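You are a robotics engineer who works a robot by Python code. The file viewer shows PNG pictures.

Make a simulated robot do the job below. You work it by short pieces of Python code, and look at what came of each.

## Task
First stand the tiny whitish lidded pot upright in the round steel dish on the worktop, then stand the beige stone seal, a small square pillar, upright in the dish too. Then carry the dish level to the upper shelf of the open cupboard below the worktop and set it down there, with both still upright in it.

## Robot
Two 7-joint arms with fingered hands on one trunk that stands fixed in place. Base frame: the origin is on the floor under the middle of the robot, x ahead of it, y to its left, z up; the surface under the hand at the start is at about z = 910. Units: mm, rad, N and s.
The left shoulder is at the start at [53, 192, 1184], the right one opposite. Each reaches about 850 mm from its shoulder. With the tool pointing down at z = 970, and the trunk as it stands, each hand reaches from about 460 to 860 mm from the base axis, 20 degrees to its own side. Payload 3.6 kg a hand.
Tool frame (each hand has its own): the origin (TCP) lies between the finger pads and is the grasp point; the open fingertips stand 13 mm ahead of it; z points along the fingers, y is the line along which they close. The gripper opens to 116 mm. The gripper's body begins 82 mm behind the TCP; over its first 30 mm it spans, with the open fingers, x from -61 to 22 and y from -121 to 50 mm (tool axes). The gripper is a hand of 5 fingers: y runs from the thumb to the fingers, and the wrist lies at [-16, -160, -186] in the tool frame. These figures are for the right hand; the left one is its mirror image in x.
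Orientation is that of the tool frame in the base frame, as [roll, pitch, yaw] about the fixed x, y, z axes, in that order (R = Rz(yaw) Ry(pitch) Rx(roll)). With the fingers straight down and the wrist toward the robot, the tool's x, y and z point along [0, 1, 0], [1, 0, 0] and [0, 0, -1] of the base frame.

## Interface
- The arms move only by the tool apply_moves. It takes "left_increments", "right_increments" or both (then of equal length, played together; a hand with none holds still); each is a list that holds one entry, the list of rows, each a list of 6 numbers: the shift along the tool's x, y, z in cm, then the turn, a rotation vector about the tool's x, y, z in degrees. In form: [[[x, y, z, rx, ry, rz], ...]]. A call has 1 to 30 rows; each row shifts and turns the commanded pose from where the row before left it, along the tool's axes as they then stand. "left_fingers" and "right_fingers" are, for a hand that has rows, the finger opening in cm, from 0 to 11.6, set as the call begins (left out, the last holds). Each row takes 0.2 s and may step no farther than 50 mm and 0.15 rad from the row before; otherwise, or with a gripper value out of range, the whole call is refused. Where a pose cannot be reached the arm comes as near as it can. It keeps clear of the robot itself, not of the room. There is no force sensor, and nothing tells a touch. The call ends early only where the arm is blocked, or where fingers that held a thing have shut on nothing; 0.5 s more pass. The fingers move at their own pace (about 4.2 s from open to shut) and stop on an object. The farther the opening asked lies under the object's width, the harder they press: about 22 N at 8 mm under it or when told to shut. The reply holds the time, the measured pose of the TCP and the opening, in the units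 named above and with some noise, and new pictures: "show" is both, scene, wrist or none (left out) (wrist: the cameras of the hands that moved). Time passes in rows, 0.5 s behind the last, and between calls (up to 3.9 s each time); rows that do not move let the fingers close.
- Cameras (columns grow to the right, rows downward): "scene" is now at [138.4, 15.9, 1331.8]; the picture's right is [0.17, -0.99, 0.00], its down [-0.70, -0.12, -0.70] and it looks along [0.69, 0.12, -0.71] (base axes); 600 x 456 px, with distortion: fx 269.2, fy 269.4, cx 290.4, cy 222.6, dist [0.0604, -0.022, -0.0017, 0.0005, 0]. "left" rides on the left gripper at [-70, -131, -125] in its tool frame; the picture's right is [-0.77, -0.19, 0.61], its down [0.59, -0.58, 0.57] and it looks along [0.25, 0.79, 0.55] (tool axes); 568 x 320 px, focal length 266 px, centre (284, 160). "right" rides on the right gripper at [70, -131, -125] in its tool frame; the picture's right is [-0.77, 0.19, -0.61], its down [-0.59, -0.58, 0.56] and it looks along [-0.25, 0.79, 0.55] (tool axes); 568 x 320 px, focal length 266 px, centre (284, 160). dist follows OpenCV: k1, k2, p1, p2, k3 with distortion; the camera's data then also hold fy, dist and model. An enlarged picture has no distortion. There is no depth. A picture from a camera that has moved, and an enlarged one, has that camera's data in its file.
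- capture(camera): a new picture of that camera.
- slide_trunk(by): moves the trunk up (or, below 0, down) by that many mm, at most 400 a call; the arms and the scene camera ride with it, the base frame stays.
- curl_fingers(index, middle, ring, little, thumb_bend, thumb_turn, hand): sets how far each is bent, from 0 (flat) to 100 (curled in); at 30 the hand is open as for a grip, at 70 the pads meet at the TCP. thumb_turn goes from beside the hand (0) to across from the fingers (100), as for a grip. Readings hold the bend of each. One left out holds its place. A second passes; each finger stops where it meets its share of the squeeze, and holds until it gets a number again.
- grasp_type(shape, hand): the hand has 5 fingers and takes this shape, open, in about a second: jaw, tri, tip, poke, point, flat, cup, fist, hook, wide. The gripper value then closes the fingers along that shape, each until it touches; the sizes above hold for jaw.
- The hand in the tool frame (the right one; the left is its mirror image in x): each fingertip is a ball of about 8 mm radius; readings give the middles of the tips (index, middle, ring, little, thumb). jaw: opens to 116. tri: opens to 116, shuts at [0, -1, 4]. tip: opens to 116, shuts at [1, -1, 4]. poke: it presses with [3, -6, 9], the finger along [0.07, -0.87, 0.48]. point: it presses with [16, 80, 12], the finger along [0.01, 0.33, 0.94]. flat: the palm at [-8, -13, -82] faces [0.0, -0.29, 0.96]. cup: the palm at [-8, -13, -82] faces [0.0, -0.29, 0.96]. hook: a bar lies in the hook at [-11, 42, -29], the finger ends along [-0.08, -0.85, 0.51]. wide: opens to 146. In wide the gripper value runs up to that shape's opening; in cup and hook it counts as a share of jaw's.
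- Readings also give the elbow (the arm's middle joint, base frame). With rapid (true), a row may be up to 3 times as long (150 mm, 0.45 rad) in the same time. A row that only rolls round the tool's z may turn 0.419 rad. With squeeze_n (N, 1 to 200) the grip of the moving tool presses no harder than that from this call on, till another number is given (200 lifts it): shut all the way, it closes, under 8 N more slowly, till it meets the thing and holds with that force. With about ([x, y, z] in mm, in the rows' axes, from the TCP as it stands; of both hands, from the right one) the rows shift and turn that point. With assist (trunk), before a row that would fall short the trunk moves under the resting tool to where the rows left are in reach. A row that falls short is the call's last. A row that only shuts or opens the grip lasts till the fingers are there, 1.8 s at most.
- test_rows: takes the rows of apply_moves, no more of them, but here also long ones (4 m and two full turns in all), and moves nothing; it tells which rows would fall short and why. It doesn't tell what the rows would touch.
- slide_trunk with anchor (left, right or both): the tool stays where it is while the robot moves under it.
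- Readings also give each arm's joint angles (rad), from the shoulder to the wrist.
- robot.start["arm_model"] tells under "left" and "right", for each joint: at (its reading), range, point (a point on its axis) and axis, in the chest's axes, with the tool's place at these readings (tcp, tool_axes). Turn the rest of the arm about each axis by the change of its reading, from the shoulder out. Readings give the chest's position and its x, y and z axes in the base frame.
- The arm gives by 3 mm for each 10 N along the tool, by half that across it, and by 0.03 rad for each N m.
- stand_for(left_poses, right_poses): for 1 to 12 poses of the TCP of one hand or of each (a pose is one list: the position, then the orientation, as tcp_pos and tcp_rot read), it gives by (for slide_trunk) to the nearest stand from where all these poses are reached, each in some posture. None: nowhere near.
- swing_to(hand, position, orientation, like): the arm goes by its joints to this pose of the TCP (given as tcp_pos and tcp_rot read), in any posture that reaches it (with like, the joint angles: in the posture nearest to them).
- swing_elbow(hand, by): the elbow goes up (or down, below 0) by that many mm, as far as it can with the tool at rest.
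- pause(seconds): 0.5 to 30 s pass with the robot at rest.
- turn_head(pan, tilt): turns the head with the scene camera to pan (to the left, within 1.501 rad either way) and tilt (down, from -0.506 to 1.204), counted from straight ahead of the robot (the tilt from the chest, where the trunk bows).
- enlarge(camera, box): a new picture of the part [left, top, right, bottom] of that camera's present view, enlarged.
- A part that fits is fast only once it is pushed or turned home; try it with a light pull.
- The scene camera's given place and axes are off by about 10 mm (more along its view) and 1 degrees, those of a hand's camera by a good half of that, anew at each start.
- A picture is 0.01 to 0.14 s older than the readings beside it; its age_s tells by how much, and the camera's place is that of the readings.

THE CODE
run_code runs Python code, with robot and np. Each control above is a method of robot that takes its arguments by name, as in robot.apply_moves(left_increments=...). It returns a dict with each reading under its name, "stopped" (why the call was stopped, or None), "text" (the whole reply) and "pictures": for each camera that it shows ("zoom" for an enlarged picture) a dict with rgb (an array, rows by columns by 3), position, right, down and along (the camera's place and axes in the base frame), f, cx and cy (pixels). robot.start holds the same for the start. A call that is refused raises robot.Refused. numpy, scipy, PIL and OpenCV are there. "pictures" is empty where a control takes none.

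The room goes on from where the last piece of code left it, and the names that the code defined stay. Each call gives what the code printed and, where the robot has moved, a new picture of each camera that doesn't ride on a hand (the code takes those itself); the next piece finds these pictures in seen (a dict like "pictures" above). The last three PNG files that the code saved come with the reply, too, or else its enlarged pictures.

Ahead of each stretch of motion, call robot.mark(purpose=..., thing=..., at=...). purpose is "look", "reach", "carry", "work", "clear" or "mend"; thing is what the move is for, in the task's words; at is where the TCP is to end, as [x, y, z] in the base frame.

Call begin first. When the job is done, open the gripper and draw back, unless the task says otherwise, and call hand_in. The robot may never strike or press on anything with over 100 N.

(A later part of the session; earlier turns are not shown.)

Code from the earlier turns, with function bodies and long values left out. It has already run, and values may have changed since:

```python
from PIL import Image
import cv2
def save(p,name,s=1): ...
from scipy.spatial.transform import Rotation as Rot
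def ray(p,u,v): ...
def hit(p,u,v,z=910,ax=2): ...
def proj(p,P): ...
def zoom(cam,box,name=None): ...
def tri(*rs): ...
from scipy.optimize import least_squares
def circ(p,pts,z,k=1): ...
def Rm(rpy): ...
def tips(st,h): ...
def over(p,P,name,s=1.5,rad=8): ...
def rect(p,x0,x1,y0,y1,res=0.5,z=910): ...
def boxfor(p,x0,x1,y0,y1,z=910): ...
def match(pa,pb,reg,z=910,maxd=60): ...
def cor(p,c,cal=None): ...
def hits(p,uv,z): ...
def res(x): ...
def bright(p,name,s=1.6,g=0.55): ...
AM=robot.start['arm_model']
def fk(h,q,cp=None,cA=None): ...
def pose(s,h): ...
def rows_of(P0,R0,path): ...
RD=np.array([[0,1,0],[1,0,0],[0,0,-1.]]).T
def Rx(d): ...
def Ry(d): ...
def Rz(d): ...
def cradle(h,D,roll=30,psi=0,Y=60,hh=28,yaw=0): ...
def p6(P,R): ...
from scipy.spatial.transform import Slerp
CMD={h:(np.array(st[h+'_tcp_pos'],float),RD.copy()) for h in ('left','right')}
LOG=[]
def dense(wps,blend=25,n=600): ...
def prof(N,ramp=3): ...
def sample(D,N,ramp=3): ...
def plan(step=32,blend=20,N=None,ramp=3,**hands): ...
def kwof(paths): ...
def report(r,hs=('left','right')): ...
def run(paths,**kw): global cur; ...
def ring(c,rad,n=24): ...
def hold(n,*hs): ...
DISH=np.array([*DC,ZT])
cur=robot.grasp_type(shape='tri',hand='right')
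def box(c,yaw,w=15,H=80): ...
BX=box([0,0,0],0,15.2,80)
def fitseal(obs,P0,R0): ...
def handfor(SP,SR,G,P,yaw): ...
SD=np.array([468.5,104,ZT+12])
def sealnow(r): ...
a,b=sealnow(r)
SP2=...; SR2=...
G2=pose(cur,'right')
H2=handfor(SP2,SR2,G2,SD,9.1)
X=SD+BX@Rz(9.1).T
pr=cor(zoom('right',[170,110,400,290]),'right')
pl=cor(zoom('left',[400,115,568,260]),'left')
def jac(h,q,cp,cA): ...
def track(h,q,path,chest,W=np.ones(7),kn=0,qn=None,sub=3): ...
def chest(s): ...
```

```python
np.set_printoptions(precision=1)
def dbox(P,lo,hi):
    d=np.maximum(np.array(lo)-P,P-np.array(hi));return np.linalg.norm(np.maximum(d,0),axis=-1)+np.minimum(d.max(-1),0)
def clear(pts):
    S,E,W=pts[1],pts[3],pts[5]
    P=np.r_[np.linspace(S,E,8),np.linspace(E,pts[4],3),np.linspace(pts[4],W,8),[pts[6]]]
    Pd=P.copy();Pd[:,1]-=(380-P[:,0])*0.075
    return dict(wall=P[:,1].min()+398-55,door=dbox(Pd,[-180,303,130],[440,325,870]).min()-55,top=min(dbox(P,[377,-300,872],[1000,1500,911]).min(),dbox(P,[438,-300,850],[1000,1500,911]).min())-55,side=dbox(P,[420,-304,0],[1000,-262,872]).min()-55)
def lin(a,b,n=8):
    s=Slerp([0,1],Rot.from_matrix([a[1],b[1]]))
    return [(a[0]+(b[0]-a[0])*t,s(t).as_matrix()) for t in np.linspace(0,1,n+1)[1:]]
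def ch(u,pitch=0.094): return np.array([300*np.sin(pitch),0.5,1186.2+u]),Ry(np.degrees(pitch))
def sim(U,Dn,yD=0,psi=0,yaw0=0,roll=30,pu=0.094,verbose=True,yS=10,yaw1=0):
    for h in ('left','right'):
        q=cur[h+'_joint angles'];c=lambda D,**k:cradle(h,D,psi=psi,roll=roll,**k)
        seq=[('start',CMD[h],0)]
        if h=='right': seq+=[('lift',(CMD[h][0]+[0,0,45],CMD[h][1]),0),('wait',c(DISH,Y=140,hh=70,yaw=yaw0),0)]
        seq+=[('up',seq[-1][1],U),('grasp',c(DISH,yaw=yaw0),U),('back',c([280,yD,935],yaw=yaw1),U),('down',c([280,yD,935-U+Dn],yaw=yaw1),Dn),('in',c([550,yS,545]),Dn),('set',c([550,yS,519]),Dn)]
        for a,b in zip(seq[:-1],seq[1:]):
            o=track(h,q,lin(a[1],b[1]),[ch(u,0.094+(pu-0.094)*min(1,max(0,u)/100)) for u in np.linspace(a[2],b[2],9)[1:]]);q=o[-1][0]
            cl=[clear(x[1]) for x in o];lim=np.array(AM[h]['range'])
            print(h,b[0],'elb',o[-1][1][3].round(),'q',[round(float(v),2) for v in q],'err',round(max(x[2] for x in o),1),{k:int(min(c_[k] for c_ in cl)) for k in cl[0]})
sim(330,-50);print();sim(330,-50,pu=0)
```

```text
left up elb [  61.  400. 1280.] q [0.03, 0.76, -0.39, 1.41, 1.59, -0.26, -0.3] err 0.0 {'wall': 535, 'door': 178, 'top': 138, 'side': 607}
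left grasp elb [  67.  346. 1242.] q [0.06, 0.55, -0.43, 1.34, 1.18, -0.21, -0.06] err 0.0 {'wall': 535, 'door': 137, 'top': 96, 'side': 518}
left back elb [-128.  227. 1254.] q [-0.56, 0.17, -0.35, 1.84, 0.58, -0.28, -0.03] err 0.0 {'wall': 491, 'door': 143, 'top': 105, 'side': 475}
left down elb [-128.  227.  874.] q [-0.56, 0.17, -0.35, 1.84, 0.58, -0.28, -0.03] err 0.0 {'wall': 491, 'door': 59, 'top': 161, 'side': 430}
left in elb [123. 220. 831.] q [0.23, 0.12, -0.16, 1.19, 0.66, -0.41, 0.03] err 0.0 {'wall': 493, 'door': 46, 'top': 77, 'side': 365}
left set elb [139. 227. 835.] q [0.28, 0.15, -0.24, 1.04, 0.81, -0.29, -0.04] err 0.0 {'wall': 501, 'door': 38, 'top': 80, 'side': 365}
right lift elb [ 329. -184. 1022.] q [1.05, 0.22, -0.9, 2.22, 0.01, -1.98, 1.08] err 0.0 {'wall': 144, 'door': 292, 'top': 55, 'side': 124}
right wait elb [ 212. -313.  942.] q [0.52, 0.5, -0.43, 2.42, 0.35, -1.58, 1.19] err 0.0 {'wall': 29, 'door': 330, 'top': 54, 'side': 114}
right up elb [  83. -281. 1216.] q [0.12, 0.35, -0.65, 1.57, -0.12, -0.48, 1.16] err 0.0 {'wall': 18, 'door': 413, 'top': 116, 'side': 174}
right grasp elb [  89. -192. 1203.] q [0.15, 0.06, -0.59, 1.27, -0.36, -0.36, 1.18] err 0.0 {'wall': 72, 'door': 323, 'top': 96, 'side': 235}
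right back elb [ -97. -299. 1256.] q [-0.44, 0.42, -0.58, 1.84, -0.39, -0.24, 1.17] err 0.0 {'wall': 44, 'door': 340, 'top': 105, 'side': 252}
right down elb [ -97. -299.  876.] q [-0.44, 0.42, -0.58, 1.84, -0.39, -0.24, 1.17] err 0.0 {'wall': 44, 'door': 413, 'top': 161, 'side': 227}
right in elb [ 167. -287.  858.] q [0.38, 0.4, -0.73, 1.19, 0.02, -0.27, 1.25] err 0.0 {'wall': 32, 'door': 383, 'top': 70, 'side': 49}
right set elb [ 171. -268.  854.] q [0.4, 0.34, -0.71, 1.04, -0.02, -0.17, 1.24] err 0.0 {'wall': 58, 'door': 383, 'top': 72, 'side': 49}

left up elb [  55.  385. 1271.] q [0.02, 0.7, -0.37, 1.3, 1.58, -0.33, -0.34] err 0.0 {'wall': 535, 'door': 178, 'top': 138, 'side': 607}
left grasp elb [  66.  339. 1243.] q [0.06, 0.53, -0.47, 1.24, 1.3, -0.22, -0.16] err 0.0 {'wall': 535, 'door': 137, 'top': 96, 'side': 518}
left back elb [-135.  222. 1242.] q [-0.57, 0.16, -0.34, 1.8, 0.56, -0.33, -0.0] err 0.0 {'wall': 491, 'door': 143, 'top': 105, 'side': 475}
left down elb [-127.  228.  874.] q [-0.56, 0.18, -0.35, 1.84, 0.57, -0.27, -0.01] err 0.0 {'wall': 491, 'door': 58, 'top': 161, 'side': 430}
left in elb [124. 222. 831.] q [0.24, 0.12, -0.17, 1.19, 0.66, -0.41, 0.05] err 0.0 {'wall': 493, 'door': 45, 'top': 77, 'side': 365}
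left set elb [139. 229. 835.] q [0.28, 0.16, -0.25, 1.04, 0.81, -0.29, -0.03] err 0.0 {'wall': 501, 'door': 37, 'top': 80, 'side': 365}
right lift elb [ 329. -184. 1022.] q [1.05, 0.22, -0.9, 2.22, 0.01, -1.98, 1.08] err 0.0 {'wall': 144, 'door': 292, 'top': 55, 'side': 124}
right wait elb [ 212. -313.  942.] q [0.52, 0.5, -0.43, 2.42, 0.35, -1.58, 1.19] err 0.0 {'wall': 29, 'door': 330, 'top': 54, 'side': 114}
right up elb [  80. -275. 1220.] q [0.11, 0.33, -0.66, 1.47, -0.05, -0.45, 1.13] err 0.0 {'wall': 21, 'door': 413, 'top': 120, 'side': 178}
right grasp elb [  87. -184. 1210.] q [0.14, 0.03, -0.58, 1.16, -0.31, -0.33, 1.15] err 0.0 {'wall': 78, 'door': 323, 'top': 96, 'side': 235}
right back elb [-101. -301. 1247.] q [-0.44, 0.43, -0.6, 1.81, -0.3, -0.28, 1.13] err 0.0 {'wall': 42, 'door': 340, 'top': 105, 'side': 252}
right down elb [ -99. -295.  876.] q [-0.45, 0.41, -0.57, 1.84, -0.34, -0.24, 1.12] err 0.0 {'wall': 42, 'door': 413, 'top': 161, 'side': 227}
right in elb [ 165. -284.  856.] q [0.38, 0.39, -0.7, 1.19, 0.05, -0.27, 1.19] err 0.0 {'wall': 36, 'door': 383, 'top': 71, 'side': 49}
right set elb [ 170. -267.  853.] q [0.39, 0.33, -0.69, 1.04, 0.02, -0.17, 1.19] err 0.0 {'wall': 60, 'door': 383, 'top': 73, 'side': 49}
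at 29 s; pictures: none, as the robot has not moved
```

```python
def ontool(p,u,v,G,xt):
    o,d=ray(p,u,v);o=G[1].T@(o-G[0]);d=G[1].T@d;return o+d*(xt-o[0])/d[0]
G=pose(cur,'right')
print('thumb IP @49',ontool(pl,948/2,281/2,G,10.4),'MCP',ontool(pl,1085/2,120/2,G,15.4))
pr=cor(zoom('right',[240,110,400,290]),'right');over(pr,tips(cur,'right'),'a.png',2,8)
pl=cor(zoom('left',[440,60,568,220]),'left');over(pl,tips(cur,'right'),'b.png',2,8);
```

```text
thumb IP @49 [ 10.4 -30.5 -12.8] MCP [ 15.4 -29.6 -47.9]
at 29 s; pictures: a.png, b.png
```

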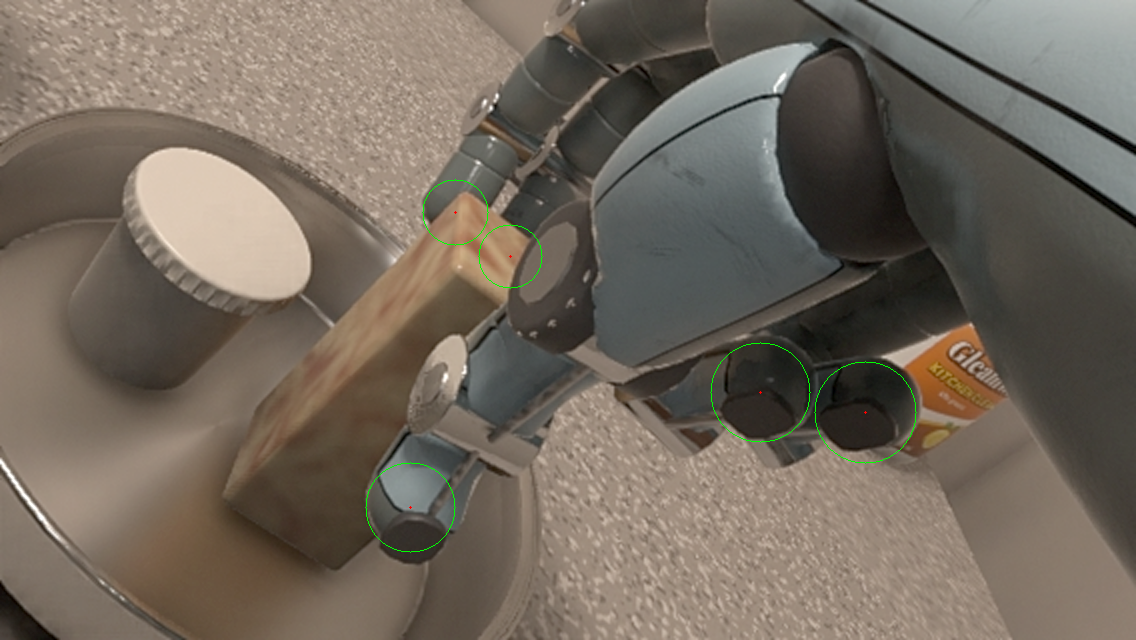

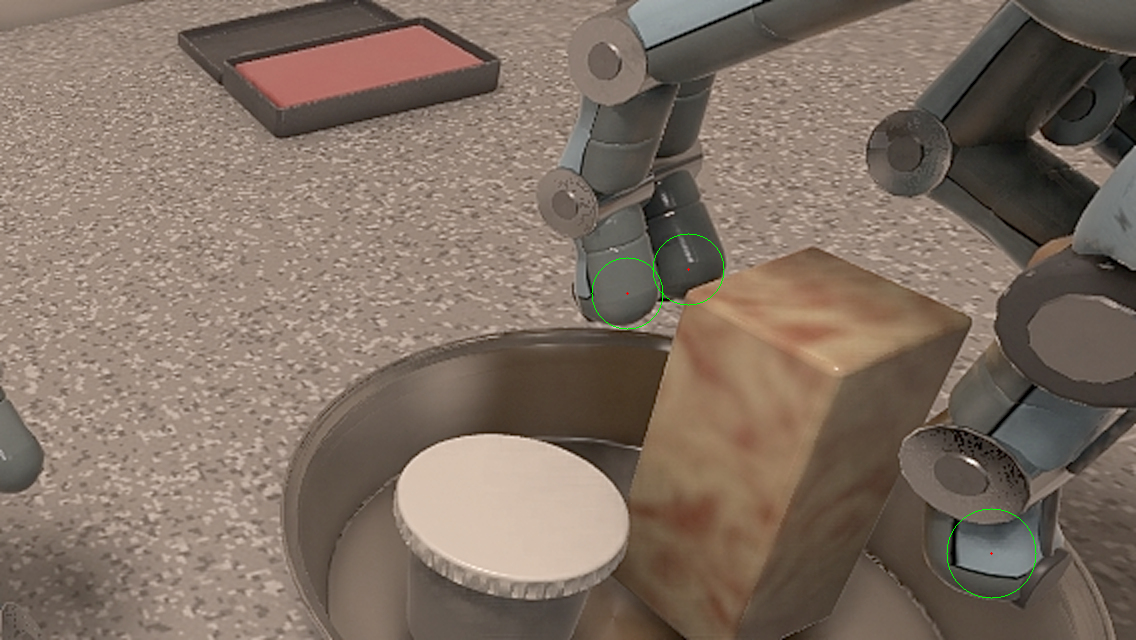

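```python
for n,a,b in [('IP',(433,385),(962,474)),('MCP',(541,283),(1090,338)),('DIP',(481,114),(565,204))]:
    X,e=tri(ray(pr,a[0]/2,a[1]/2),ray(pl,b[0]/2,b[1]/2));print(n,G[1].T@(X-G[0]),e)
print('PIP',ontool(pl,604/2,62/2,G,19.6),'ringPIP',ontool(pl,905/2,153/2,G,-19))
PROF=np.array([[0,12],[64.7,12],[72,36],[75,41]])
def ddish(P):
    P=np.atleast_2d(P);q=np.c_[np.linalg.norm(P[:,:2],axis=1),P[:,2]];best=np.full(len(q),1e9)
    for a,b in zip(PROF[:-1],PROF[1:]):
        t=np.clip((q-a)@(b-a)/((b-a)@(b-a)),0,1);best=np.minimum(best,np.linalg.norm(q-a-t[:,None]*(b-a),axis=1))
    ins=(q[:,1]<41)&(q[:,0]<np.interp(q[:,1],PROF[1:,1],PROF[1:,0]))
    return np.where(ins,-best,best)
```

```text
IP [ 11.8 -30.3 -13.8] [0.1, 0.1]
MCP [ 14.9 -30.5 -45.6] [0.8, 0.8]
DIP [ 17.   54.  -11.4] [0.2, 0.2]
PIP [ 19.6  56.4 -44.4] ringPIP [-19.   18.8 -35.1]
at 29 s; pictures: none, as the robot has not moved
```

```python
def handpts(w):
    t=(116-w)/56
    I=lambda a,b:np.array(a)*(1-t)+np.array(b)*t
    return dict(th=I([0,-67,4.2],[0,-38.7,5]),ip=I([0,-65.7,-17.4],[0,-30.3,-13.8]),mc=I([0,-52.5,-48],[0,-30.5,-45.6]),ix=I([9.2,66,5],[9,37.5,5]),dip=I([9.2,67.5,-18.3],[9,54,-11.4]),md=I([-10,66,4.5],[-10,37.5,4.3]))
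for roll in (35,43):
  for Y in (54,58,62):
    P,R=cradle('right',[0,0,0],roll=roll,Y=Y,hh=25.5)
    for w in (116,104,98,92,86):
        H={k:P+R@v for k,v in handpts(w).items()}
        a=np.linspace(0,6.28,24);cyl=H['ip']+np.c_[np.full(24,11),9*np.cos(a),9*np.sin(a)]@R.T
        print(roll,Y,w,'thumb ball',ddish(H['th'])-8,'link',round(ddish(np.linspace(H['th'],H['ip'])).min()-8,1),'cyl',round(ddish(cyl).min(),1),'index',ddish(H['ix'])-8,round(ddish(np.linspace(H['ix'],H['dip'])).min()-8,1),'mid',ddish(H['md'])-8,'h',[round(H[k][2]) for k in ('th','ix','md')])
sim(330,-35,psi=-8,roll=43);print();sim(330,-35,psi=0,roll=43)
```

```text
35 54 116 thumb ball [8.1] link 7.9 cyl 3.3 index [1.5] 1.5 mid [14.] h [22, 27, 16]
35 54 104 thumb ball [3.5] link 3.0 cyl -1.5 index [-3.3] -3.3 mid [9.8] h [22, 27, 16]
35 54 98 thumb ball [1.3] link 0.6 cyl -3.8 index [-5.6] -5.6 mid [7.7] h [22, 27, 16]
35 54 92 thumb ball [-0.8] link -1.6 cyl -6.9 index [-7.9] -7.9 mid [5.7] h [22, 27, 16]
35 54 86 thumb ball [-2.9] link -3.7 cyl -8.9 index [-10.1] -10.1 mid [3.8] h [22, 27, 16]
35 58 116 thumb ball [10.5] link 10.4 cyl 6.0 index [3.7] 3.7 mid [16.6] h [22, 27, 16]
35 58 104 thumb ball [6.1] link 5.7 cyl 0.6 index [-1.] -1.0 mid [12.5] h [22, 27, 16]
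35 58 98 thumb ball [3.9] link 3.5 cyl -1.3 index [-3.2] -3.2 mid [10.5] h [22, 27, 16]
35 58 92 thumb ball [1.9] link 1.3 cyl -4.2 index [-5.4] -5.4 mid [8.6] h [22, 27, 16]
35 58 86 thumb ball [-0.2] link -0.8 cyl -6.2 index [-7.5] -7.5 mid [6.8] h [22, 27, 16]
35 62 116 thumb ball [13.] link 12.9 cyl 8.8 index [6.] 6.0 mid [19.3] h [22, 27, 16]
35 62 104 thumb ball [8.7] link 8.5 cyl 3.3 index [1.5] 1.5 mid [15.3] h [22, 27, 16]
35 62 98 thumb ball [6.6] link 6.3 cyl 0.8 index [-0.7] -0.7 mid [13.4] h [22, 27, 16]
35 62 92 thumb ball [4.6] link 4.3 cyl -1.5 index [-2.8] -2.8 mid [11.6] h [22, 27, 16]
35 62 86 thumb ball [2.7] link 2.2 cyl -3.3 index [-4.9] -4.9 mid [9.8] h [22, 27, 16]
43 54 116 thumb ball [7.7] link 7.7 cyl 4.9 index [1.2] 1.2 mid [13.3] h [22, 28, 15]
43 54 104 thumb ball [3.1] link 3.1 cyl -0.4 index [-3.5] -3.5 mid [9.1] h [22, 28, 15]
43 54 98 thumb ball [0.9] link 0.9 cyl -2.7 index [-5.9] -5.9 mid [7.] h [22, 28, 15]
43 54 92 thumb ball [-1.3] link -1.3 cyl -4.9 index [-8.1] -8.1 mid [5.] h [22, 28, 15]
43 54 86 thumb ball [-3.4] link -3.4 cyl -7.6 index [-10.4] -10.4 mid [3.] h [22, 28, 15]
43 58 116 thumb ball [10.1] link 10.1 cyl 7.6 index [3.4] 3.4 mid [15.9] h [22, 28, 15]
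43 58 104 thumb ball [5.6] link 5.6 cyl 2.1 index [-1.2] -1.2 mid [11.8] h [22, 28, 15]
43 58 98 thumb ball [3.5] link 3.5 cyl -0.1 index [-3.5] -3.5 mid [9.8] h [22, 28, 15]
43 58 92 thumb ball [1.4] link 1.4 cyl -2.2 index [-5.7] -5.7 mid [7.8] h [22, 28, 15]
43 58 86 thumb ball [-0.6] link -0.6 cyl -4.8 index [-7.8] -7.8 mid [6.] h [22, 28, 15]
43 62 116 thumb ball [12.6] link 12.6 cyl 10.5 index [5.7] 5.7 mid [18.6] h [22, 28, 15]
43 62 104 thumb ball [8.3] link 8.3 cyl 5.0 index [1.2] 1.2 mid [14.6] h [22, 28, 15]
43 62 98 thumb ball [6.2] link 6.2 cyl 2.5 index [-0.9] -0.9 mid [12.6] h [22, 28, 15]
43 62 92 thumb ball [4.2] link 4.2 cyl 0.2 index [-3.] -3.0 mid [10.8] h [22, 28, 15]
43 62 86 thumb ball [2.2] link 2.2 cyl -1.9 index [-5.1] -5.1 mid [9.] h [22, 28, 15]
left up elb [  61.  400. 1280.] q [0.03, 0.76, -0.39, 1.41, 1.59, -0.26, -0.3] err 0.0 {'wall': 535, 'door': 178, 'top': 138, 'side': 607}
left grasp elb [ 105.  320. 1233.] q [0.17, 0.45, -0.21, 0.99, 1.95, -0.64, -0.9] err 0.0 {'wall': 535, 'door': 112, 'top': 71, 'side': 547}
left back elb [ -70.  317. 1251.] q [-0.36, 0.46, -0.49, 1.69, 1.65, -0.22, -0.67] err 0.0 {'wall': 531, 'door': 115, 'top': 76, 'side': 486}
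left down elb [-70. 317. 886.] q [-0.36, 0.46, -0.49, 1.69, 1.65, -0.22, -0.67] err 0.0 {'wall': 531, 'door': -29, 'top': 135, 'side': 452}
left in elb [187. 246. 871.] q [0.44, 0.24, -0.27, 0.74, 1.86, -0.5, -0.89] err 0.0 {'wall': 532, 'door': -45, 'top': 71, 'side': 404}
left set elb [226. 218. 888.] q [0.57, 0.15, -0.08, 0.36, 2.0, -0.61, -1.26] err 0.0 {'wall': 534, 'door': 11, 'top': 63, 'side': 405}
right lift elb [ 329. -184. 1022.] q [1.05, 0.22, -0.9, 2.22, 0.01, -1.98, 1.08] err 0.0 {'wall': 144, 'door': 292, 'top': 55, 'side': 124}
right wait elb [ 182. -337.  938.] q [0.42, 0.55, -0.28, 2.28, 0.67, -1.21, 1.05] err 0.0 {'wall': 5, 'door': 334, 'top': 54, 'side': 115}
right up elb [ 135. -315. 1238.] q [0.29, 0.49, -0.76, 1.35, 0.83, -0.13, 0.56] err 0.0 {'wall': 7, 'door': 435, 'top': 107, 'side': 165}
right grasp elb [ 139. -237. 1217.] q [0.3, 0.23, -0.75, 1.1, 0.72, -0.05, 0.5] err 0.0 {'wall': 38, 'door': 346, 'top': 71, 'side': 187}
right back elb [ -30. -364. 1264.] q [-0.24, 0.65, -0.73, 1.7, 0.69, 0.05, 0.48] err 0.0 {'wall': -20, 'door': 363, 'top': 76, 'side': 202}
right down elb [ -30. -364.  899.] q [-0.24, 0.65, -0.73, 1.7, 0.69, 0.05, 0.48] err 0.0 {'wall': -20, 'door': 451, 'top': 135, 'side': 190}
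right in elb [ 250. -284.  921.] q [0.72, 0.48, -1.43, 0.76, 0.87, 0.35, 1.14] err 0.0 {'wall': -18, 'door': 421, 'top': 15, 'side': -9}
right set elb [ 252. -231.  908.] q [0.75, 0.3, -1.57, 0.4, 0.81, 0.52, 1.35] err 0.0 {'wall': 63, 'door': 421, 'top': 16, 'side': -8}

left up elb [  61.  400. 1280.] q [0.03, 0.76, -0.39, 1.41, 1.59, -0.26, -0.3] err 0.0 {'wall': 535, 'door': 178, 'top': 138, 'side': 607}
left grasp elb [  70.  316. 1227.] q [0.06, 0.43, -0.2, 1.14, 1.9, -0.47, -0.8] err 0.0 {'wall': 535, 'door': 112, 'top': 73, 'side': 535}
left back elb [ -97.  295. 1254.] q [-0.44, 0.4, -0.48, 1.72, 1.65, -0.1, -0.69] err 0.0 {'wall': 516, 'door': 116, 'top': 83, 'side': 486}
left down elb [-97. 295. 889.] q [-0.44, 0.4, -0.48, 1.72, 1.65, -0.1, -0.69] err 0.0 {'wall': 516, 'door': -7, 'top': 161, 'side': 452}
left in elb [148. 239. 855.] q [0.31, 0.19, -0.22, 0.93, 1.63, -0.35, -0.66] err 0.2 {'wall': 518, 'door': -2, 'top': 93, 'side': 390}
left set elb [169. 215. 859.] q [0.38, 0.11, -0.06, 0.7, 1.79, -0.44, -1.01] err 0.0 {'wall': 526, 'door': 26, 'top': 95, 'side': 390}
right lift elb [ 329. -184. 1022.] q [1.05, 0.22, -0.9, 2.22, 0.01, -1.98, 1.08] err 0.0 {'wall': 144, 'door': 292, 'top': 55, 'side': 124}
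right wait elb [ 167. -330.  927.] q [0.37, 0.52, -0.34, 2.41, 0.44, -1.31, 1.23] err 0.0 {'wall': 12, 'door': 332, 'top': 53, 'side': 115}
right up elb [  80. -289. 1218.] q [0.11, 0.37, -0.61, 1.46, 0.23, -0.21, 1.01] err 0.0 {'wall': 11, 'door': 425, 'top': 115, 'side': 185}
right grasp elb [  92. -203. 1204.] q [0.15, 0.09, -0.56, 1.17, 0.08, -0.11, 0.93] err 0.0 {'wall': 64, 'door': 334, 'top': 73, 'side': 203}
right back elb [ -83. -318. 1257.] q [-0.4, 0.48, -0.58, 1.72, 0.1, 0.01, 0.94] err 0.0 {'wall': 24, 'door': 352, 'top': 83, 'side': 221}
right down elb [ -83. -318.  892.] q [-0.4, 0.48, -0.58, 1.72, 0.1, 0.01, 0.94] err 0.0 {'wall': 24, 'door': 438, 'top': 161, 'side': 218}
right in elb [ 186. -284.  881.] q [0.45, 0.41, -0.85, 0.94, 0.36, 0.1, 1.19] err 0.0 {'wall': 23, 'door': 408, 'top': 73, 'side': 24}
right set elb [ 201. -258.  881.] q [0.51, 0.34, -0.91, 0.71, 0.36, 0.23, 1.22] err 0.0 {'wall': 61, 'door': 408, 'top': 74, 'side': 24}
at 29 s; pictures: none, as the robot has not moved
```

```python
def cradle(h,D,roll=40,psi=0,Y=60,hh=25.5,yaw=0,X=3):
    s=1 if h=='left' else -1
    Q=Rz(yaw)@Rz(s*psi)
    return np.array(D,float)+Q@np.array([X,s*Y,hh]),Q@Rx(-s*roll)@RD
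def sim2(U,Dn,yD,psi,yaw0,yaw1,yS=15,roll=40,pu=0.05,show=False,Yw=110):
    out={}
    for h in ('left','right'):
        q=cur[h+'_joint angles'];c=lambda D,**k:cradle(h,D,psi=psi,roll=roll,**k)
        seq=[('start',CMD[h],0)]
        if h=='right': seq+=[('lift',(CMD[h][0]+[0,0,50],CMD[h][1]),0),('wait',c(DISH,Y=Yw,hh=100,yaw=yaw0),0)]
        seq+=[('up',seq[-1][1],U),('grasp',c(DISH,yaw=yaw0),U),('back',c([280,yD,935],yaw=yaw1),U),('down',c([280,yD,935-U+Dn],yaw=yaw1),Dn),('in',c([550,yS,545],yaw=yaw1),Dn),('set',c([550,yS,519],yaw=yaw1),Dn)]
        for a,b in zip(seq[:-1],seq[1:]):
            o=track(h,q,lin(a[1],b[1],5),[ch(u,0.094+(pu-0.094)*min(1,max(0,u)/100)) for u in np.linspace(a[2],b[2],6)[1:]]);q=o[-1][0]
            cl=[clear(x[1]) for x in o]
            m={k:int(min(c_[k] for c_ in cl)) for k in cl[0]}
            for k in m:
                if m[k]<out.get(k,(1e9,))[0]: out[k]=(m[k],b[0])
            out['q4']=min(out.get('q4',9),round(float(min(x[0][3] for x in o)),2))
            if show: print(h,b[0],'elb',o[-1][1][3].round(),'wr',o[-1][1][5].round(),'q',[round(float(v),2) for v in q],m)
    return out
for U in (330,375):
  for psi in (4,10):
    for yaw0,yaw1 in ((0,0),(10,0),(0,-6),(10,6)):
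        print(U,psi,yaw0,yaw1,sim2(U,-20,-30,psi,yaw0,yaw1))
```

```text
330 4 0 0 {'wall': (29, 'back'), 'door': (-12, 'in'), 'top': (53, 'wait'), 'side': (49, 'in'), 'q4': 0.66}
330 4 10 0 {'wall': (33, 'back'), 'door': (-32, 'in'), 'top': (42, 'set'), 'side': (49, 'in'), 'q4': 0.66}
330 4 0 -6 {'wall': (43, 'up'), 'door': (-15, 'in'), 'top': (53, 'wait'), 'side': (73, 'in'), 'q4': 0.47}
330 4 10 6 {'wall': (-2, 'back'), 'door': (4, 'set'), 'top': (48, 'set'), 'side': (23, 'in'), 'q4': 0.48}
330 10 0 0 {'wall': (43, 'up'), 'door': (53, 'set'), 'top': (52, 'wait'), 'side': (73, 'in'), 'q4': 0.76}
330 10 10 0 {'wall': (43, 'up'), 'door': (8, 'set'), 'top': (53, 'wait'), 'side': (73, 'in'), 'q4': 0.76}
330 10 0 -6 {'wall': (43, 'up'), 'door': (-29, 'in'), 'top': (52, 'wait'), 'side': (94, 'in'), 'q4': 0.68}
330 10 10 6 {'wall': (31, 'back'), 'door': (49, 'set'), 'top': (53, 'wait'), 'side': (49, 'in'), 'q4': 0.66}
375 4 0 0 {'wall': (43, 'up'), 'door': (-27, 'in'), 'top': (53, 'wait'), 'side': (49, 'in'), 'q4': 0.66}
375 4 10 0 {'wall': (37, 'back'), 'door': (-27, 'in'), 'top': (54, 'wait'), 'side': (49, 'in'), 'q4': 0.66}
375 4 0 -6 {'wall': (43, 'up'), 'door': (-30, 'in'), 'top': (53, 'wait'), 'side': (73, 'in'), 'q4': 0.47}
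375 4 10 6 {'wall': (6, 'back'), 'door': (-8, 'in'), 'top': (47, 'set'), 'side': (23, 'in'), 'q4': 0.48}
375 10 0 0 {'wall': (42, 'up'), 'door': (-7, 'in'), 'top': (52, 'wait'), 'side': (73, 'in'), 'q4': 0.76}
375 10 10 0 {'wall': (43, 'up'), 'door': (-10, 'in'), 'top': (53, 'wait'), 'side': (73, 'in'), 'q4': 0.76}
375 10 0 -6 {'wall': (42, 'up'), 'door': (-27, 'in'), 'top': (52, 'wait'), 'side': (94, 'in'), 'q4': 0.66}
375 10 10 6 {'wall': (43, 'up'), 'door': (15, 'in'), 'top': (53, 'wait'), 'side': (49, 'in'), 'q4': 0.66}
at 29 s; pictures: none, as the robot has not moved
```

```python
def swing(h,q,dz,chs):
    q=np.array(q,float);P0,T0,J,pts=jac(h,q,*chs);z0=pts[3][2]
    for i in range(200):
        P,T,J,pts=jac(h,q,*chs)
        if abs(pts[3][2]-z0)>=abs(dz): break
        n=np.linalg.svd(J)[2][-1];d=fk(h,q+.01*n,*chs)[2][3][2]-pts[3][2]
        q=track(h,q+.02*n*np.sign(d*dz),[(P0,T0)],chs,sub=1)[0][0]
    return q
def sim3(U,Dn,yD,psi,yaw0,yaw1,yS=15,roll=40,pu=0.05,show=False,Yw=110,sw=0,hs=('left','right')):
    out={}
    for h in hs:
        q=cur[h+'_joint angles'];c=lambda D,**k:cradle(h,D,psi=psi,roll=roll,**k)
        if h=='left' and sw: q=swing(h,q,sw,ch(0))
        seq=[('start',CMD[h],0)]
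        if h=='right': seq+=[('lift',(CMD[h][0]+[0,0,50],CMD[h][1]),0),('wait',c(DISH,Y=Yw,hh=100,yaw=yaw0),0)]
        seq+=[('up',seq[-1][1],U),('grasp',c(DISH,yaw=yaw0),U),('back',c([280,yD,935],yaw=yaw1),U),('down',c([280,yD,935-U+Dn],yaw=yaw1),Dn),('low',c([340,yD,545],yaw=yaw1),Dn),('in',c([550,yS,545],yaw=yaw1),Dn),('set',c([550,yS,519],yaw=yaw1),Dn)]
        for a,b in zip(seq[:-1],seq[1:]):
            o=track(h,q,lin(a[1],b[1],5),[ch(u,0.094+(pu-0.094)*min(1,max(0,u)/100)) for u in np.linspace(a[2],b[2],6)[1:]]);q=o[-1][0]
            cl=[clear(x[1]) for x in o]
            m={k:int(min(c_[k] for c_ in cl)) for k in cl[0]}
            for k in m:
                if m[k]<out.get(k,(1e9,))[0]: out[k]=(m[k],b[0])
            out['q4']=min(out.get('q4',9),round(float(min(x[0][3] for x in o)),2))
            out['q2'+h[0]]=min(out.get('q2'+h[0],9),round(float(min(x[0][1] for x in o)),2))
            out['q6'+h[0]]=min(out.get('q6'+h[0],9),round(float(min(abs(x[0][5]) for x in o)),2))
            if show: print(h,b[0],'elb',o[-1][1][3].round(),'wr',o[-1][1][5].round(),'q',[round(float(v),2) for v in q],m)
    return out
for U in (250,300):
  for psi in (8,13):
    for sw in (0,-60):
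      for yD in (-30,10):
        print(U,psi,sw,yD,sim3(U,-30,yD,psi,0,0,sw=sw))
```

```text
250 8 0 -30 {'wall': (0, 'back'), 'door': (4, 'set'), 'top': (52, 'wait'), 'side': (65, 'in'), 'q4': 0.83, 'q2l': 0.1, 'q6l': 0.0, 'q2r': 0.15, 'q6r': 0.0}
250 8 0 10 {'wall': (26, 'back'), 'door': (3, 'set'), 'top': (52, 'wait'), 'side': (65, 'in'), 'q4': 0.83, 'q2l': 0.22, 'q6l': 0.0, 'q2r': 0.15, 'q6r': 0.0}
250 8 -60 -30 {'wall': (0, 'back'), 'door': (-1, 'set'), 'top': (52, 'wait'), 'side': (65, 'in'), 'q4': 0.83, 'q2l': 0.02, 'q6l': 0.0, 'q2r': 0.15, 'q6r': 0.0}
250 8 -60 10 {'wall': (26, 'back'), 'door': (-3, 'set'), 'top': (52, 'wait'), 'side': (65, 'in'), 'q4': 0.83, 'q2l': 0.13, 'q6l': 0.0, 'q2r': 0.15, 'q6r': 0.0}
250 13 0 -30 {'wall': (-7, 'back'), 'door': (37, 'set'), 'top': (52, 'wait'), 'side': (85, 'in'), 'q4': 0.89, 'q2l': 0.02, 'q6l': 0.01, 'q2r': 0.06, 'q6r': 0.02}
250 13 0 10 {'wall': (13, 'back'), 'door': (37, 'set'), 'top': (52, 'wait'), 'side': (85, 'in'), 'q4': 0.89, 'q2l': 0.11, 'q6l': 0.01, 'q2r': 0.05, 'q6r': 0.02}
250 13 -60 -30 {'wall': (-7, 'back'), 'door': (35, 'set'), 'top': (52, 'wait'), 'side': (85, 'in'), 'q4': 0.89, 'q2l': -0.04, 'q6l': 0.01, 'q2r': 0.06, 'q6r': 0.02}
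250 13 -60 10 {'wall': (13, 'back'), 'door': (35, 'set'), 'top': (52, 'wait'), 'side': (85, 'in'), 'q4': 0.89, 'q2l': 0.06, 'q6l': 0.01, 'q2r': 0.05, 'q6r': 0.02}
300 8 0 -30 {'wall': (31, 'back'), 'door': (-1, 'set'), 'top': (52, 'wait'), 'side': (65, 'in'), 'q4': 0.83, 'q2l': 0.09, 'q6l': 0.0, 'q2r': 0.07, 'q6r': 0.0}
300 8 0 10 {'wall': (43, 'up'), 'door': (-2, 'set'), 'top': (52, 'wait'), 'side': (65, 'in'), 'q4': 0.83, 'q2l': 0.19, 'q6l': 0.0, 'q2r': 0.07, 'q6r': 0.0}
300 8 -60 -30 {'wall': (31, 'back'), 'door': (-11, 'set'), 'top': (52, 'wait'), 'side': (65, 'in'), 'q4': 0.83, 'q2l': 0.04, 'q6l': 0.01, 'q2r': 0.07, 'q6r': 0.0}
300 8 -60 10 {'wall': (43, 'up'), 'door': (18, 'set'), 'top': (52, 'wait'), 'side': (65, 'in'), 'q4': 0.83, 'q2l': 0.1, 'q6l': 0.06, 'q2r': 0.07, 'q6r': 0.0}
300 13 0 -30 {'wall': (34, 'back'), 'door': (35, 'set'), 'top': (52, 'wait'), 'side': (85, 'in'), 'q4': 0.89, 'q2l': 0.01, 'q6l': 0.01, 'q2r': 0.05, 'q6r': 0.02}
300 13 0 10 {'wall': (42, 'up'), 'door': (35, 'set'), 'top': (52, 'wait'), 'side': (85, 'in'), 'q4': 0.89, 'q2l': 0.07, 'q6l': 0.01, 'q2r': 0.05, 'q6r': 0.02}
300 13 -60 -30 {'wall': (34, 'back'), 'door': (32, 'set'), 'top': (52, 'wait'), 'side': (85, 'in'), 'q4': 0.89, 'q2l': -0.03, 'q6l': 0.01, 'q2r': 0.05, 'q6r': 0.02}
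300 13 -60 10 {'wall': (42, 'up'), 'door': (31, 'set'), 'top': (52, 'wait'), 'side': (85, 'in'), 'q4': 0.89, 'q2l': 0.01, 'q6l': 0.01, 'q2r': 0.05, 'q6r': 0.02}
at 29 s; pictures: none, as the robot has not moved
```

```python
def ik5(h,PR,chs,q5,q0=[0.1,0.3,-0.5,1.3,0,-0.1,1.0]):
    def f(q):
        P,T,_,_=fk(h,q,*chs);return np.r_[(P-PR[0])/100,cv2.Rodrigues(PR[1]@T.T)[0].ravel()*3,(q[4]-q5)]
    return least_squares(f,q0).x
def sim4(h,q5,U,Dn,yD,psi,yaw0=0,yaw1=0,yS=15,roll=40,pu=0.05,show=False):
    c=lambda D,**k:cradle(h,D,psi=psi,roll=roll,**k);out={}
    C=lambda u:ch(u,0.094+(pu-0.094)*min(1,max(0,u)/100))
    seq=[('grasp',c(DISH,yaw=yaw0),U),('back',c([280,yD,935],yaw=yaw1),U),('down',c([280,yD,935-U+Dn],yaw=yaw1),Dn),('low',c([340,yD,545],yaw=yaw1),Dn),('in',c([550,yS,545],yaw=yaw1),Dn),('set',c([550,yS,519],yaw=yaw1),Dn)]
    q=ik5(h,seq[0][1],C(U),q5);sv=9
    if show: print(q,fk(h,q,*C(U))[2][3])
    for a,b in zip(seq[:-1],seq[1:]):
        o=track(h,q,lin(a[1],b[1],8),[C(u) for u in np.linspace(a[2],b[2],9)[1:]]);q=o[-1][0]
        cl=[clear(x[1]) for x in o];m={k:int(min(c_[k] for c_ in cl)) for k in cl[0]}
        for k in m:
            if m[k]<out.get(k,(150,))[0]: out[k]=(m[k],b[0])
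        sv=min(sv,min(np.linalg.svd(jac(h,x[0],*C(0))[2])[1][-1] for x in o))
        if show: print(h,b[0],'elb',o[-1][1][3].round(),'wr',o[-1][1][5].round(),'q',[round(float(v),2) for v in q],m)
    return out,round(sv,3)
for psi in (6,10,14):
    for h in ('left','right'):
        for q5 in (-0.4,0,0.4,0.8):
            print(psi,h,q5,sim4(h,q5,330,-40,-10,psi))
```

```text
6 left -0.4 ({'door': (-28, 'in'), 'top': (91, 'in')}, np.float64(0.072))
6 left 0 ({'door': (-19, 'in'), 'top': (92, 'back')}, np.float64(0.085))
6 left 0.4 ({'door': (-13, 'in'), 'top': (92, 'back')}, np.float64(0.077))
6 left 0.8 ({'door': (-7, 'in'), 'top': (92, 'back')}, np.float64(0.054))
6 right -0.4 ({'wall': (55, 'in'), 'top': (92, 'back'), 'side': (57, 'in')}, np.float64(0.082))
6 right 0 ({'wall': (62, 'back'), 'top': (92, 'back'), 'side': (57, 'in')}, np.float64(0.077))
6 right 0.4 ({'wall': (67, 'down'), 'top': (92, 'back'), 'side': (57, 'in')}, np.float64(0.047))
6 right 0.8 ({'top': (92, 'back'), 'wall': (146, 'down'), 'side': (57, 'in')}, np.float64(0.035))
10 left -0.4 ({'door': (-10, 'in'), 'top': (97, 'back')}, np.float64(0.075))
10 left 0 ({'door': (1, 'in'), 'top': (97, 'back')}, np.float64(0.091))
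10 left 0.4 ({'door': (11, 'in'), 'top': (97, 'back')}, np.float64(0.085))
10 left 0.8 ({'door': (18, 'set'), 'top': (97, 'back')}, np.float64(0.062))
10 right -0.4 ({'wall': (83, 'in'), 'top': (97, 'back'), 'side': (73, 'in')}, np.float64(0.088))
10 right 0 ({'wall': (91, 'back'), 'top': (97, 'back'), 'side': (73, 'in')}, np.float64(0.083))
10 right 0.4 ({'wall': (94, 'down'), 'top': (97, 'back'), 'side': (73, 'in')}, np.float64(0.052))
10 right 0.8 ({'top': (97, 'back'), 'side': (73, 'in')}, np.float64(0.029))
14 left -0.4 ({'door': (11, 'in'), 'top': (102, 'back')}, np.float64(0.075))
14 left 0 ({'door': (26, 'in'), 'top': (102, 'back')}, np.float64(0.094))
14 left 0.4 ({'door': (42, 'in'), 'top': (102, 'back')}, np.float64(0.092))
14 left 0.8 ({'door': (48, 'set'), 'top': (102, 'back')}, np.float64(0.069))
14 right -0.4 ({'wall': (115, 'low'), 'top': (102, 'back'), 'side': (88, 'in')}, np.float64(0.092))
14 right 0 ({'wall': (118, 'down'), 'top': (102, 'back'), 'side': (88, 'in')}, np.float64(0.089))
14 right 0.4 ({'wall': (119, 'down'), 'top': (102, 'back'), 'side': (88, 'in')}, np.float64(0.062))
14 right 0.8 ({'top': (100, 'back'), 'wall': (126, 'down'), 'side': (88, 'in')}, np.float64(0.029))
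at 29 s; pictures: none, as the robot has not moved
```

```python
PSI=12
for h,q5 in (('left',0.3),('right',-0.2)): print(sim4(h,q5,330,-40,-35,PSI,yaw1=2,yS=-10,show=True))
WLn=cradle('left',DISH,psi=PSI,Y=110,hh=75);WR=cradle('right',DISH,psi=PSI,Y=110,hh=100)
for pose_,nm in ((CMD['left'],'as is'),(WLn,'new wait')):
  for sw in (0,-50,-80,-100):
    q=track('left',cur['left_joint angles'],lin(CMD['left'],pose_),ch(0))[-1][0]
    if sw: q=swing('left',q,sw,ch(0))
    p=fk('left',q,*ch(0))[2]
    o=track('left',q,[pose_]*10,[ch(u,0.05) for u in np.linspace(33,330,10)])
    o2=track('left',o[-1][0],lin(pose_,cradle('left',DISH,psi=PSI)),ch(330,0.05))
    print(nm,sw,p[3],int(clear(p)['door']),q.round(2).tolist(),'up',o[-1][0].round(2).tolist(),'grasp',o2[-1][0].round(2).tolist())
o=track('right',cur['right_joint angles'],lin(CMD['right'],WR),ch(0));print(o[-1][0],o[-1][1][3])
o=track('right',o[-1][0],[WR]*10,[ch(u,0.05) for u in np.linspace(33,330,10)]);print(o[-1][0],[int(x[1][3][1]) for x in o])
o=track('right',o[-1][0],lin(WR,cradle('right',DISH,psi=PSI)),ch(330,0.05));print(o[-1][0],o[-1][1][3])
for D in ([469.5,126.8,911],[280,-35,935],[280,-35,565],[550,-10,519]):
    print(D,robot.stand_for(left_poses=[p6(*cradle('left',D,psi=PSI))],right_poses=[p6(*cradle('right',D,psi=PSI))])['text'])
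```

```text
[ 0.   0.5 -0.5  1.3  0.3  0.   1.1] [  49.4  340.3 1239.2]
left back elb [-147.  183. 1257.] wr [  81.  113. 1093.] q [-0.64, 0.05, -0.42, 1.71, -0.09, -0.04, 0.76] {'wall': 443, 'door': 129, 'top': 99, 'side': 449}
left down elb [-143.  183.  892.] wr [ 81. 113. 723.] q [-0.63, 0.05, -0.42, 1.72, -0.1, -0.01, 0.76] {'wall': 443, 'door': 105, 'top': 195, 'side': 411}
left low elb [-90. 183. 862.] wr [141. 113. 703.] q [-0.44, 0.02, -0.37, 1.59, -0.07, -0.06, 0.78] {'wall': 443, 'door': 100, 'top': 219, 'side': 376}
left in elb [103. 208. 836.] wr [351. 138. 703.] q [0.18, 0.08, -0.28, 1.14, 0.08, -0.16, 0.88] {'wall': 446, 'door': 60, 'top': 111, 'side': 332}
left set elb [120. 202. 839.] wr [351. 138. 677.] q [0.23, 0.07, -0.28, 0.97, 0.08, -0.05, 0.88] {'wall': 468, 'door': 61, 'top': 113, 'side': 333}
({'door': (60, 'in'), 'top': (99, 'back')}, np.float64(0.095))
[-0.  -0.2 -0.2  1.2 -0.2 -0.1  0.8] [  38.8 -111.4 1212.6]
right back elb [-131. -276. 1260.] wr [  92. -197. 1093.] q [-0.56, 0.35, -0.43, 1.74, 0.04, -0.02, 0.89] {'wall': 67, 'door': 330, 'top': 99, 'side': 251}
right down elb [-127. -275.  895.] wr [  92. -197.  723.] q [-0.55, 0.34, -0.42, 1.75, 0.04, -0.0, 0.88] {'wall': 67, 'door': 447, 'top': 185, 'side': 240}
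right low elb [ -73. -276.  867.] wr [ 152. -197.  703.] q [-0.37, 0.32, -0.42, 1.61, 0.07, -0.04, 0.91] {'wall': 67, 'door': 442, 'top': 212, 'side': 183}
right in elb [ 124. -254.  846.] wr [ 362. -172.  703.] q [0.24, 0.25, -0.45, 1.12, 0.19, -0.12, 0.98] {'wall': 68, 'door': 401, 'top': 104, 'side': 52}
right set elb [ 139. -243.  848.] wr [ 362. -172.  677.] q [0.29, 0.23, -0.47, 0.95, 0.19, -0.0, 0.99] {'wall': 90, 'door': 401, 'top': 106, 'side': 52}
({'wall': (67, 'back'), 'top': (99, 'back'), 'side': (52, 'in')}, np.float64(0.089))
as is 0 [  50.5  480.5 1060.2] 171 [-0.06, 1.15, 0.23, 2.21, 1.19, -0.91, 0.74] up [0.02, 0.73, -0.38, 1.36, 1.58, -0.3, -0.32] grasp [-0.02, 0.48, -0.41, 1.28, 1.6, -0.07, -0.33]
as is -50 [  60.6  451.6 1008. ] 116 [0.01, 0.95, 0.31, 2.21, 1.15, -1.11, 0.64] up [-0.02, 0.56, -0.14, 1.36, 1.4, -0.48, -0.36] grasp [-0.07, 0.31, -0.16, 1.28, 1.43, -0.26, -0.39]
as is -80 [ 70.9 428.9 979.5] 81 [0.05, 0.83, 0.36, 2.21, 1.12, -1.24, 0.58] up [-0.03, 0.46, -0.0, 1.36, 1.31, -0.59, -0.4] grasp [-0.07, 0.21, -0.02, 1.28, 1.35, -0.36, -0.45]
as is -100 [ 81.1 408.8 959.4] 53 [0.09, 0.73, 0.4, 2.22, 1.09, -1.34, 0.53] up [-0.02, 0.39, 0.1, 1.36, 1.25, -0.67, -0.44] grasp [-0.07, 0.14, 0.08, 1.28, 1.3, -0.44, -0.5]
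new wait 0 [  25.7  452.5 1010.5] 117 [-0.13, 0.96, 0.25, 2.42, 0.89, -0.99, 1.12] up [-0.07, 0.71, -0.46, 1.49, 0.83, -0.07, 0.64] grasp [0.01, 0.54, -0.52, 1.29, 0.78, 0.01, 0.59]
new wait -50 [ 36.4 411.6 960.5] 54 [-0.06, 0.75, 0.32, 2.42, 0.9, -1.18, 0.96] up [-0.11, 0.63, -0.34, 1.49, 1.2, -0.15, 0.18] grasp [0.02, 0.55, -0.53, 1.29, 1.24, 0.02, 0.14]
new wait -80 [ 50.6 374.4 929. ] 8 [-0.0, 0.59, 0.38, 2.42, 0.89, -1.32, 0.84] up [-0.15, 0.4, -0.07, 1.49, 1.25, -0.39, -0.14] grasp [-0.07, 0.3, -0.15, 1.28, 1.42, -0.27, -0.4]
new wait -100 [ 64.7 343.3 909.9] -15 [0.05, 0.46, 0.44, 2.43, 0.87, -1.42, 0.74] up [-0.15, 0.26, 0.11, 1.49, 1.2, -0.54, -0.26] grasp [-0.07, 0.16, 0.05, 1.28, 1.32, -0.42, -0.49]
[ 0.6  0.4 -0.6  2.5  0.  -1.8  1.5] [ 219.8 -266.   928.2]
[ 0.1  0.3 -0.8  1.6 -0.5 -0.6  1.8] [-281, -291, -299, -303, -305, -304, -300, -293, -283, -270]
[ 0.1  0.  -0.6  1.2 -1.  -0.3  2. ] [  69.1 -179.3 1203.9]
[469.5, 126.8, 911] by: 0.0
[280, -35, 935] by: 300.0
[280, -35, 565] by: 0.0
[550, -10, 519] by: -200.0
at 29 s; pictures: scene
```

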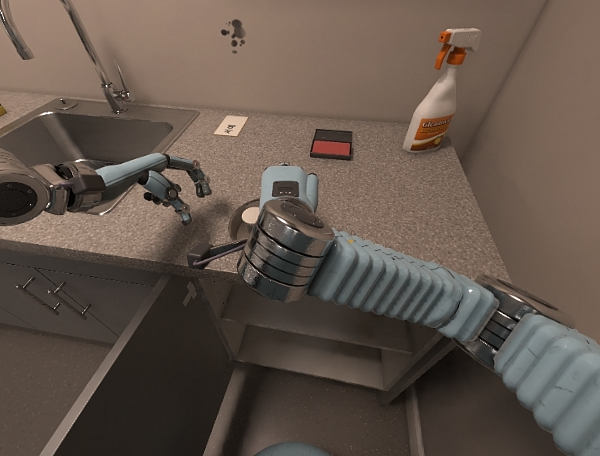

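```python
WLn=cradle('left',DISH,psi=18,Y=115,hh=70,X=25);WR=cradle('right',DISH,psi=6,Y=110,hh=100,X=10)
for h,W in (('left',WLn),('right',WR)):
    o=track(h,cur[h+'_joint angles'],lin(CMD[h],W),ch(0));print(h,o[-1][0].round(2).tolist(),o[-1][1][3],clear(o[-1][1]))
    for pu in (0,0.094):
        o1=track(h,o[-1][0],[W]*10,[ch(u,pu) for u in np.linspace(33,330,10)]);print(o1[-1][0].round(2).tolist(),[int(x[1][3][1]) for x in o1])
        o2=track(h,o1[-1][0],lin(W,cradle(h,DISH,psi=PSI)),ch(330,pu));print(o2[-1][0].round(2).tolist(),o2[-1][1][3])
dz=np.array([0,0,-330.])
for xD,yD in ((280,0),(280,-20),(280,-35),(280,-55),(280,-80),(280,-110),(250,-35),(280,40),(280,70)):
    kw={}
    for h,W in (('left',WLn),('right',WR)):
        pth=[W,(W[0]+dz,W[1])]+[cradle(h,np.array(D)+dz,psi=PSI) for D in (DISH,[xD,yD,935])]
        kw[h+'_increments']=[rows_of(*CMD[h],pth)]
    print(xD,yD,robot.test_rows(**kw)['text'].split('left fingertips')[0])
```

```text
left [-0.1, 0.9, 0.22, 2.44, 0.74, -1.06, 1.22] [ 29.8 442.4 995.9] {'wall': np.float64(535.8403185788891), 'door': np.float64(100.39198991959674), 'top': np.float64(131.05034389778467), 'side': np.float64(565.2980998907447)}
[-0.11, 0.59, -0.36, 1.44, 0.56, -0.13, 0.84] [427, 416, 406, 396, 387, 379, 372, 367, 362, 358]
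[0.02, 0.54, -0.56, 1.23, 0.57, 0.02, 0.83] [  50.6  339.6 1241.1]
[-0.12, 0.59, -0.31, 1.52, 0.52, -0.13, 0.85] [430, 418, 407, 397, 387, 379, 373, 367, 363, 359]
[0.0, 0.54, -0.49, 1.33, 0.52, 0.0, 0.83] [  49.1  341.4 1238.5]
right [0.55, 0.41, -0.48, 2.46, 0.23, -1.61, 1.38] [ 220.7 -285.9  935.4] {'wall': np.float64(57.13923508443065), 'door': np.float64(401.5091900061296), 'top': np.float64(86.84111521188072), 'side': np.float64(146.39416960207828)}
[0.08, 0.29, -0.67, 1.54, -0.21, -0.44, 1.42] [-296, -300, -303, -304, -303, -300, -294, -286, -276, -263]
[-0.0, -0.16, -0.34, 1.11, -0.72, -0.15, 1.45] [  45.9 -133.6 1209.6]
[0.09, 0.32, -0.67, 1.63, -0.28, -0.47, 1.46] [-294, -301, -306, -308, -308, -306, -301, -293, -283, -270]
[0.0, -0.13, -0.38, 1.21, -0.78, -0.18, 1.52] [  46.7 -140.8 1205.3]
280 0 every row is in reach

280 -20 every row is in reach

280 -35 every row is in reach

280 -55 every row is in reach

280 -80 left hand would fall short: row 4 (row 4: the arm would meet the robot's body; short by 19.0 mm and 0.0 rad; the last pose is in reach with the trunk moved by -50.0 mm; with assist the robot looks for a place from which the rows are in reach)

280 -110 left hand would fall short: row 4 (row 4: the arm would meet the robot's body; short by 45.0 mm and 0.0 rad; the last pose is in reach with the trunk moved by -100.0 mm; with assist the robot looks for a place from which the rows are in reach)

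250 -35 every row is in reach

280 40 every row is in reach

280 70 right hand would fall short: row 4 (row 4: the arm would meet the robot's body; short by 20.0 mm and 0.0 rad; the last pose is in reach with the trunk moved by -50.0 mm; with assist the robot looks for a place from which the rows are in reach)
at 29 s; pictures: scene
```

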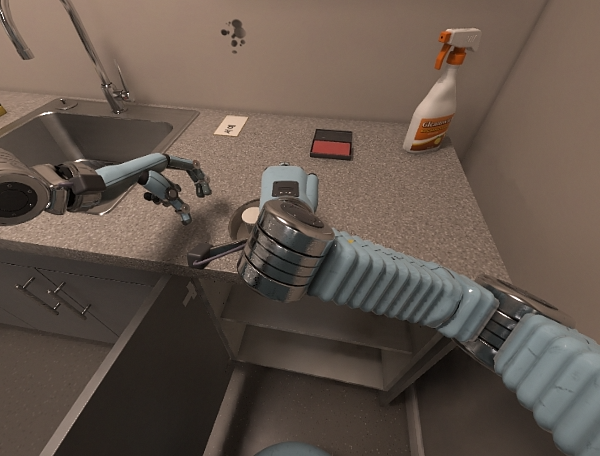

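```python
robot.mark(purpose='clear',thing='beige stone seal',at=list(WR[0]))
r=run(plan(right=[(CMD['right'][0]+[0,-3,52],CMD['right'][1]),WR],left=[WLn],blend=14),left_fingers=11.6,right_fingers=11.6)
robot.mark(purpose='reach',thing='round steel dish',at=list(cradle('right',DISH,psi=PSI)[0]))
cur=robot.slide_trunk(by=330,anchor='both');report(cur);print(cur['trunk travel left (down, up)'],cur['head pan, tilt'])
```

```text
t 32.3 stopped None chest [28.0, 0.3, 1186.6] [0.9956, 0.0, -0.0936]
right [ 467.9   16.5 1010.6] err [-0.   0.1 -0.2] [-0.   0.1  0.1] w 107.1 elbow [215.9, -274.8, 927.0] 
  q [0.531, 0.363, -0.454, 2.457, 0.215, -1.627, 1.33] bend [30.0, 30.0, 95.0, 96.0, 36.0, 98.0] 
  tips [[9.1, 65.1, 5.1], [-7.8, 65.9, 4.4], [-25.0, -26.1, -51.1], [-36.9, -28.7, -59.8], [0.8, -67.6, 3.9]]
left [457.4 243.2 979. ] err [-0.3 -0.7 -1.8] [-0.1  0.2  0.2] w 115.3 elbow [32.5, 440.9, 996.9] 
  q [-0.103, 0.899, 0.22, 2.436, 0.733, -1.068, 1.227] bend [30.0, 30.0, 95.0, 96.0, 30.0, 98.0] 
  tips [[-10.3, 65.7, 3.5], [9.1, 65.5, 3.5], [25.3, -25.3, -51.4], [35.7, -28.9, -59.8], [-0.1, -66.7, 4.6]]
t 37.9 stopped None chest [1.3, 0.1, 1515.0] [1.0, 0.0, -0.0011]
left [457.3 243.7 978.3] err [-0.4 -0.2 -2.5] [-0.1  0.2  0.2] w 115.3 elbow [11.6, 356.6, 1249.6] 
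  q [-0.108, 0.59, -0.367, 1.44, 0.527, -0.129, 0.876] bend [30.0, 30.0, 95.0, 96.0, 30.0, 98.0] 
  tips [[-10.3, 65.7, 3.5], [9.1, 65.5, 3.5], [25.3, -25.3, -51.4], [35.7, -28.9, -59.8], [-0.1, -66.7, 4.6]]
right [ 465.9   17.8 1009.8] err [-2.   1.4 -1. ] [-0.1  0.1  0. ] w 107.1 elbow [69.1, -261.8, 1214.2] 
  q [0.068, 0.281, -0.661, 1.543, -0.201, -0.447, 1.389] bend [30.0, 30.0, 95.0, 96.0, 36.0, 98.0] 
  tips [[9.1, 65.1, 5.1], [-7.8, 65.9, 4.4], [-25.0, -26.1, -51.1], [-36.9, -28.7, -59.8], [0.8, -67.6, 3.9]]
[-708.0, 54.0] [0.171, 0.796]
at 38 s; pictures: scene
```

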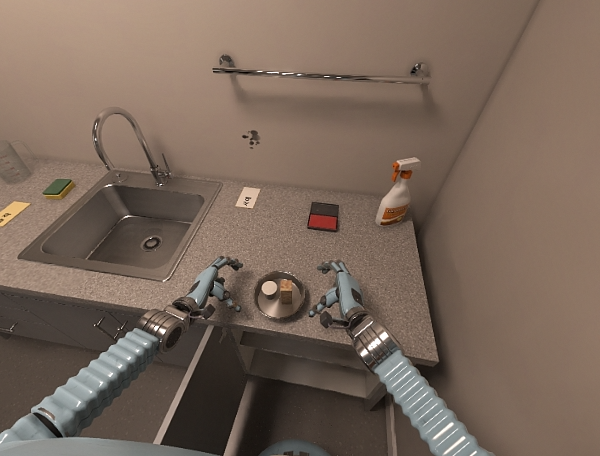

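```python
S1=cor(seen['scene'],'scene');print(S1['position'])
RIM=ring(DISH+[0,0,41],75,48)
a=over(cor(robot.capture(camera='left')['pictures']['left'],'left'),RIM,None,1.6,.5)
b=over(cor(robot.capture(camera='right')['pictures']['right'],'right'),RIM,None,1.6,.5)
Image.fromarray(np.vstack([a,b])).save('a.png')
CUP=np.array([[450,302.5,520],[450,-261,519],[438,302.5,168],[438,-261,171]])
print(proj(S1,CUP))
g1=cor(zoom('scene',[215,322,305,390]),'scene');over(g1,CUP,'b.png',1.6,2)
g2=cor(zoom('scene',[330,345,420,413]),'scene');over(g2,CUP,'c.png',1.6,2);
```

```text
[  94.5   20.4 1654. ]
[[239.4 344.4]
 [383.5 372.4]
 [248.8 373.4]
 [366.  397.5]]
at 42 s; pictures: a.png, b.png, c.png
```

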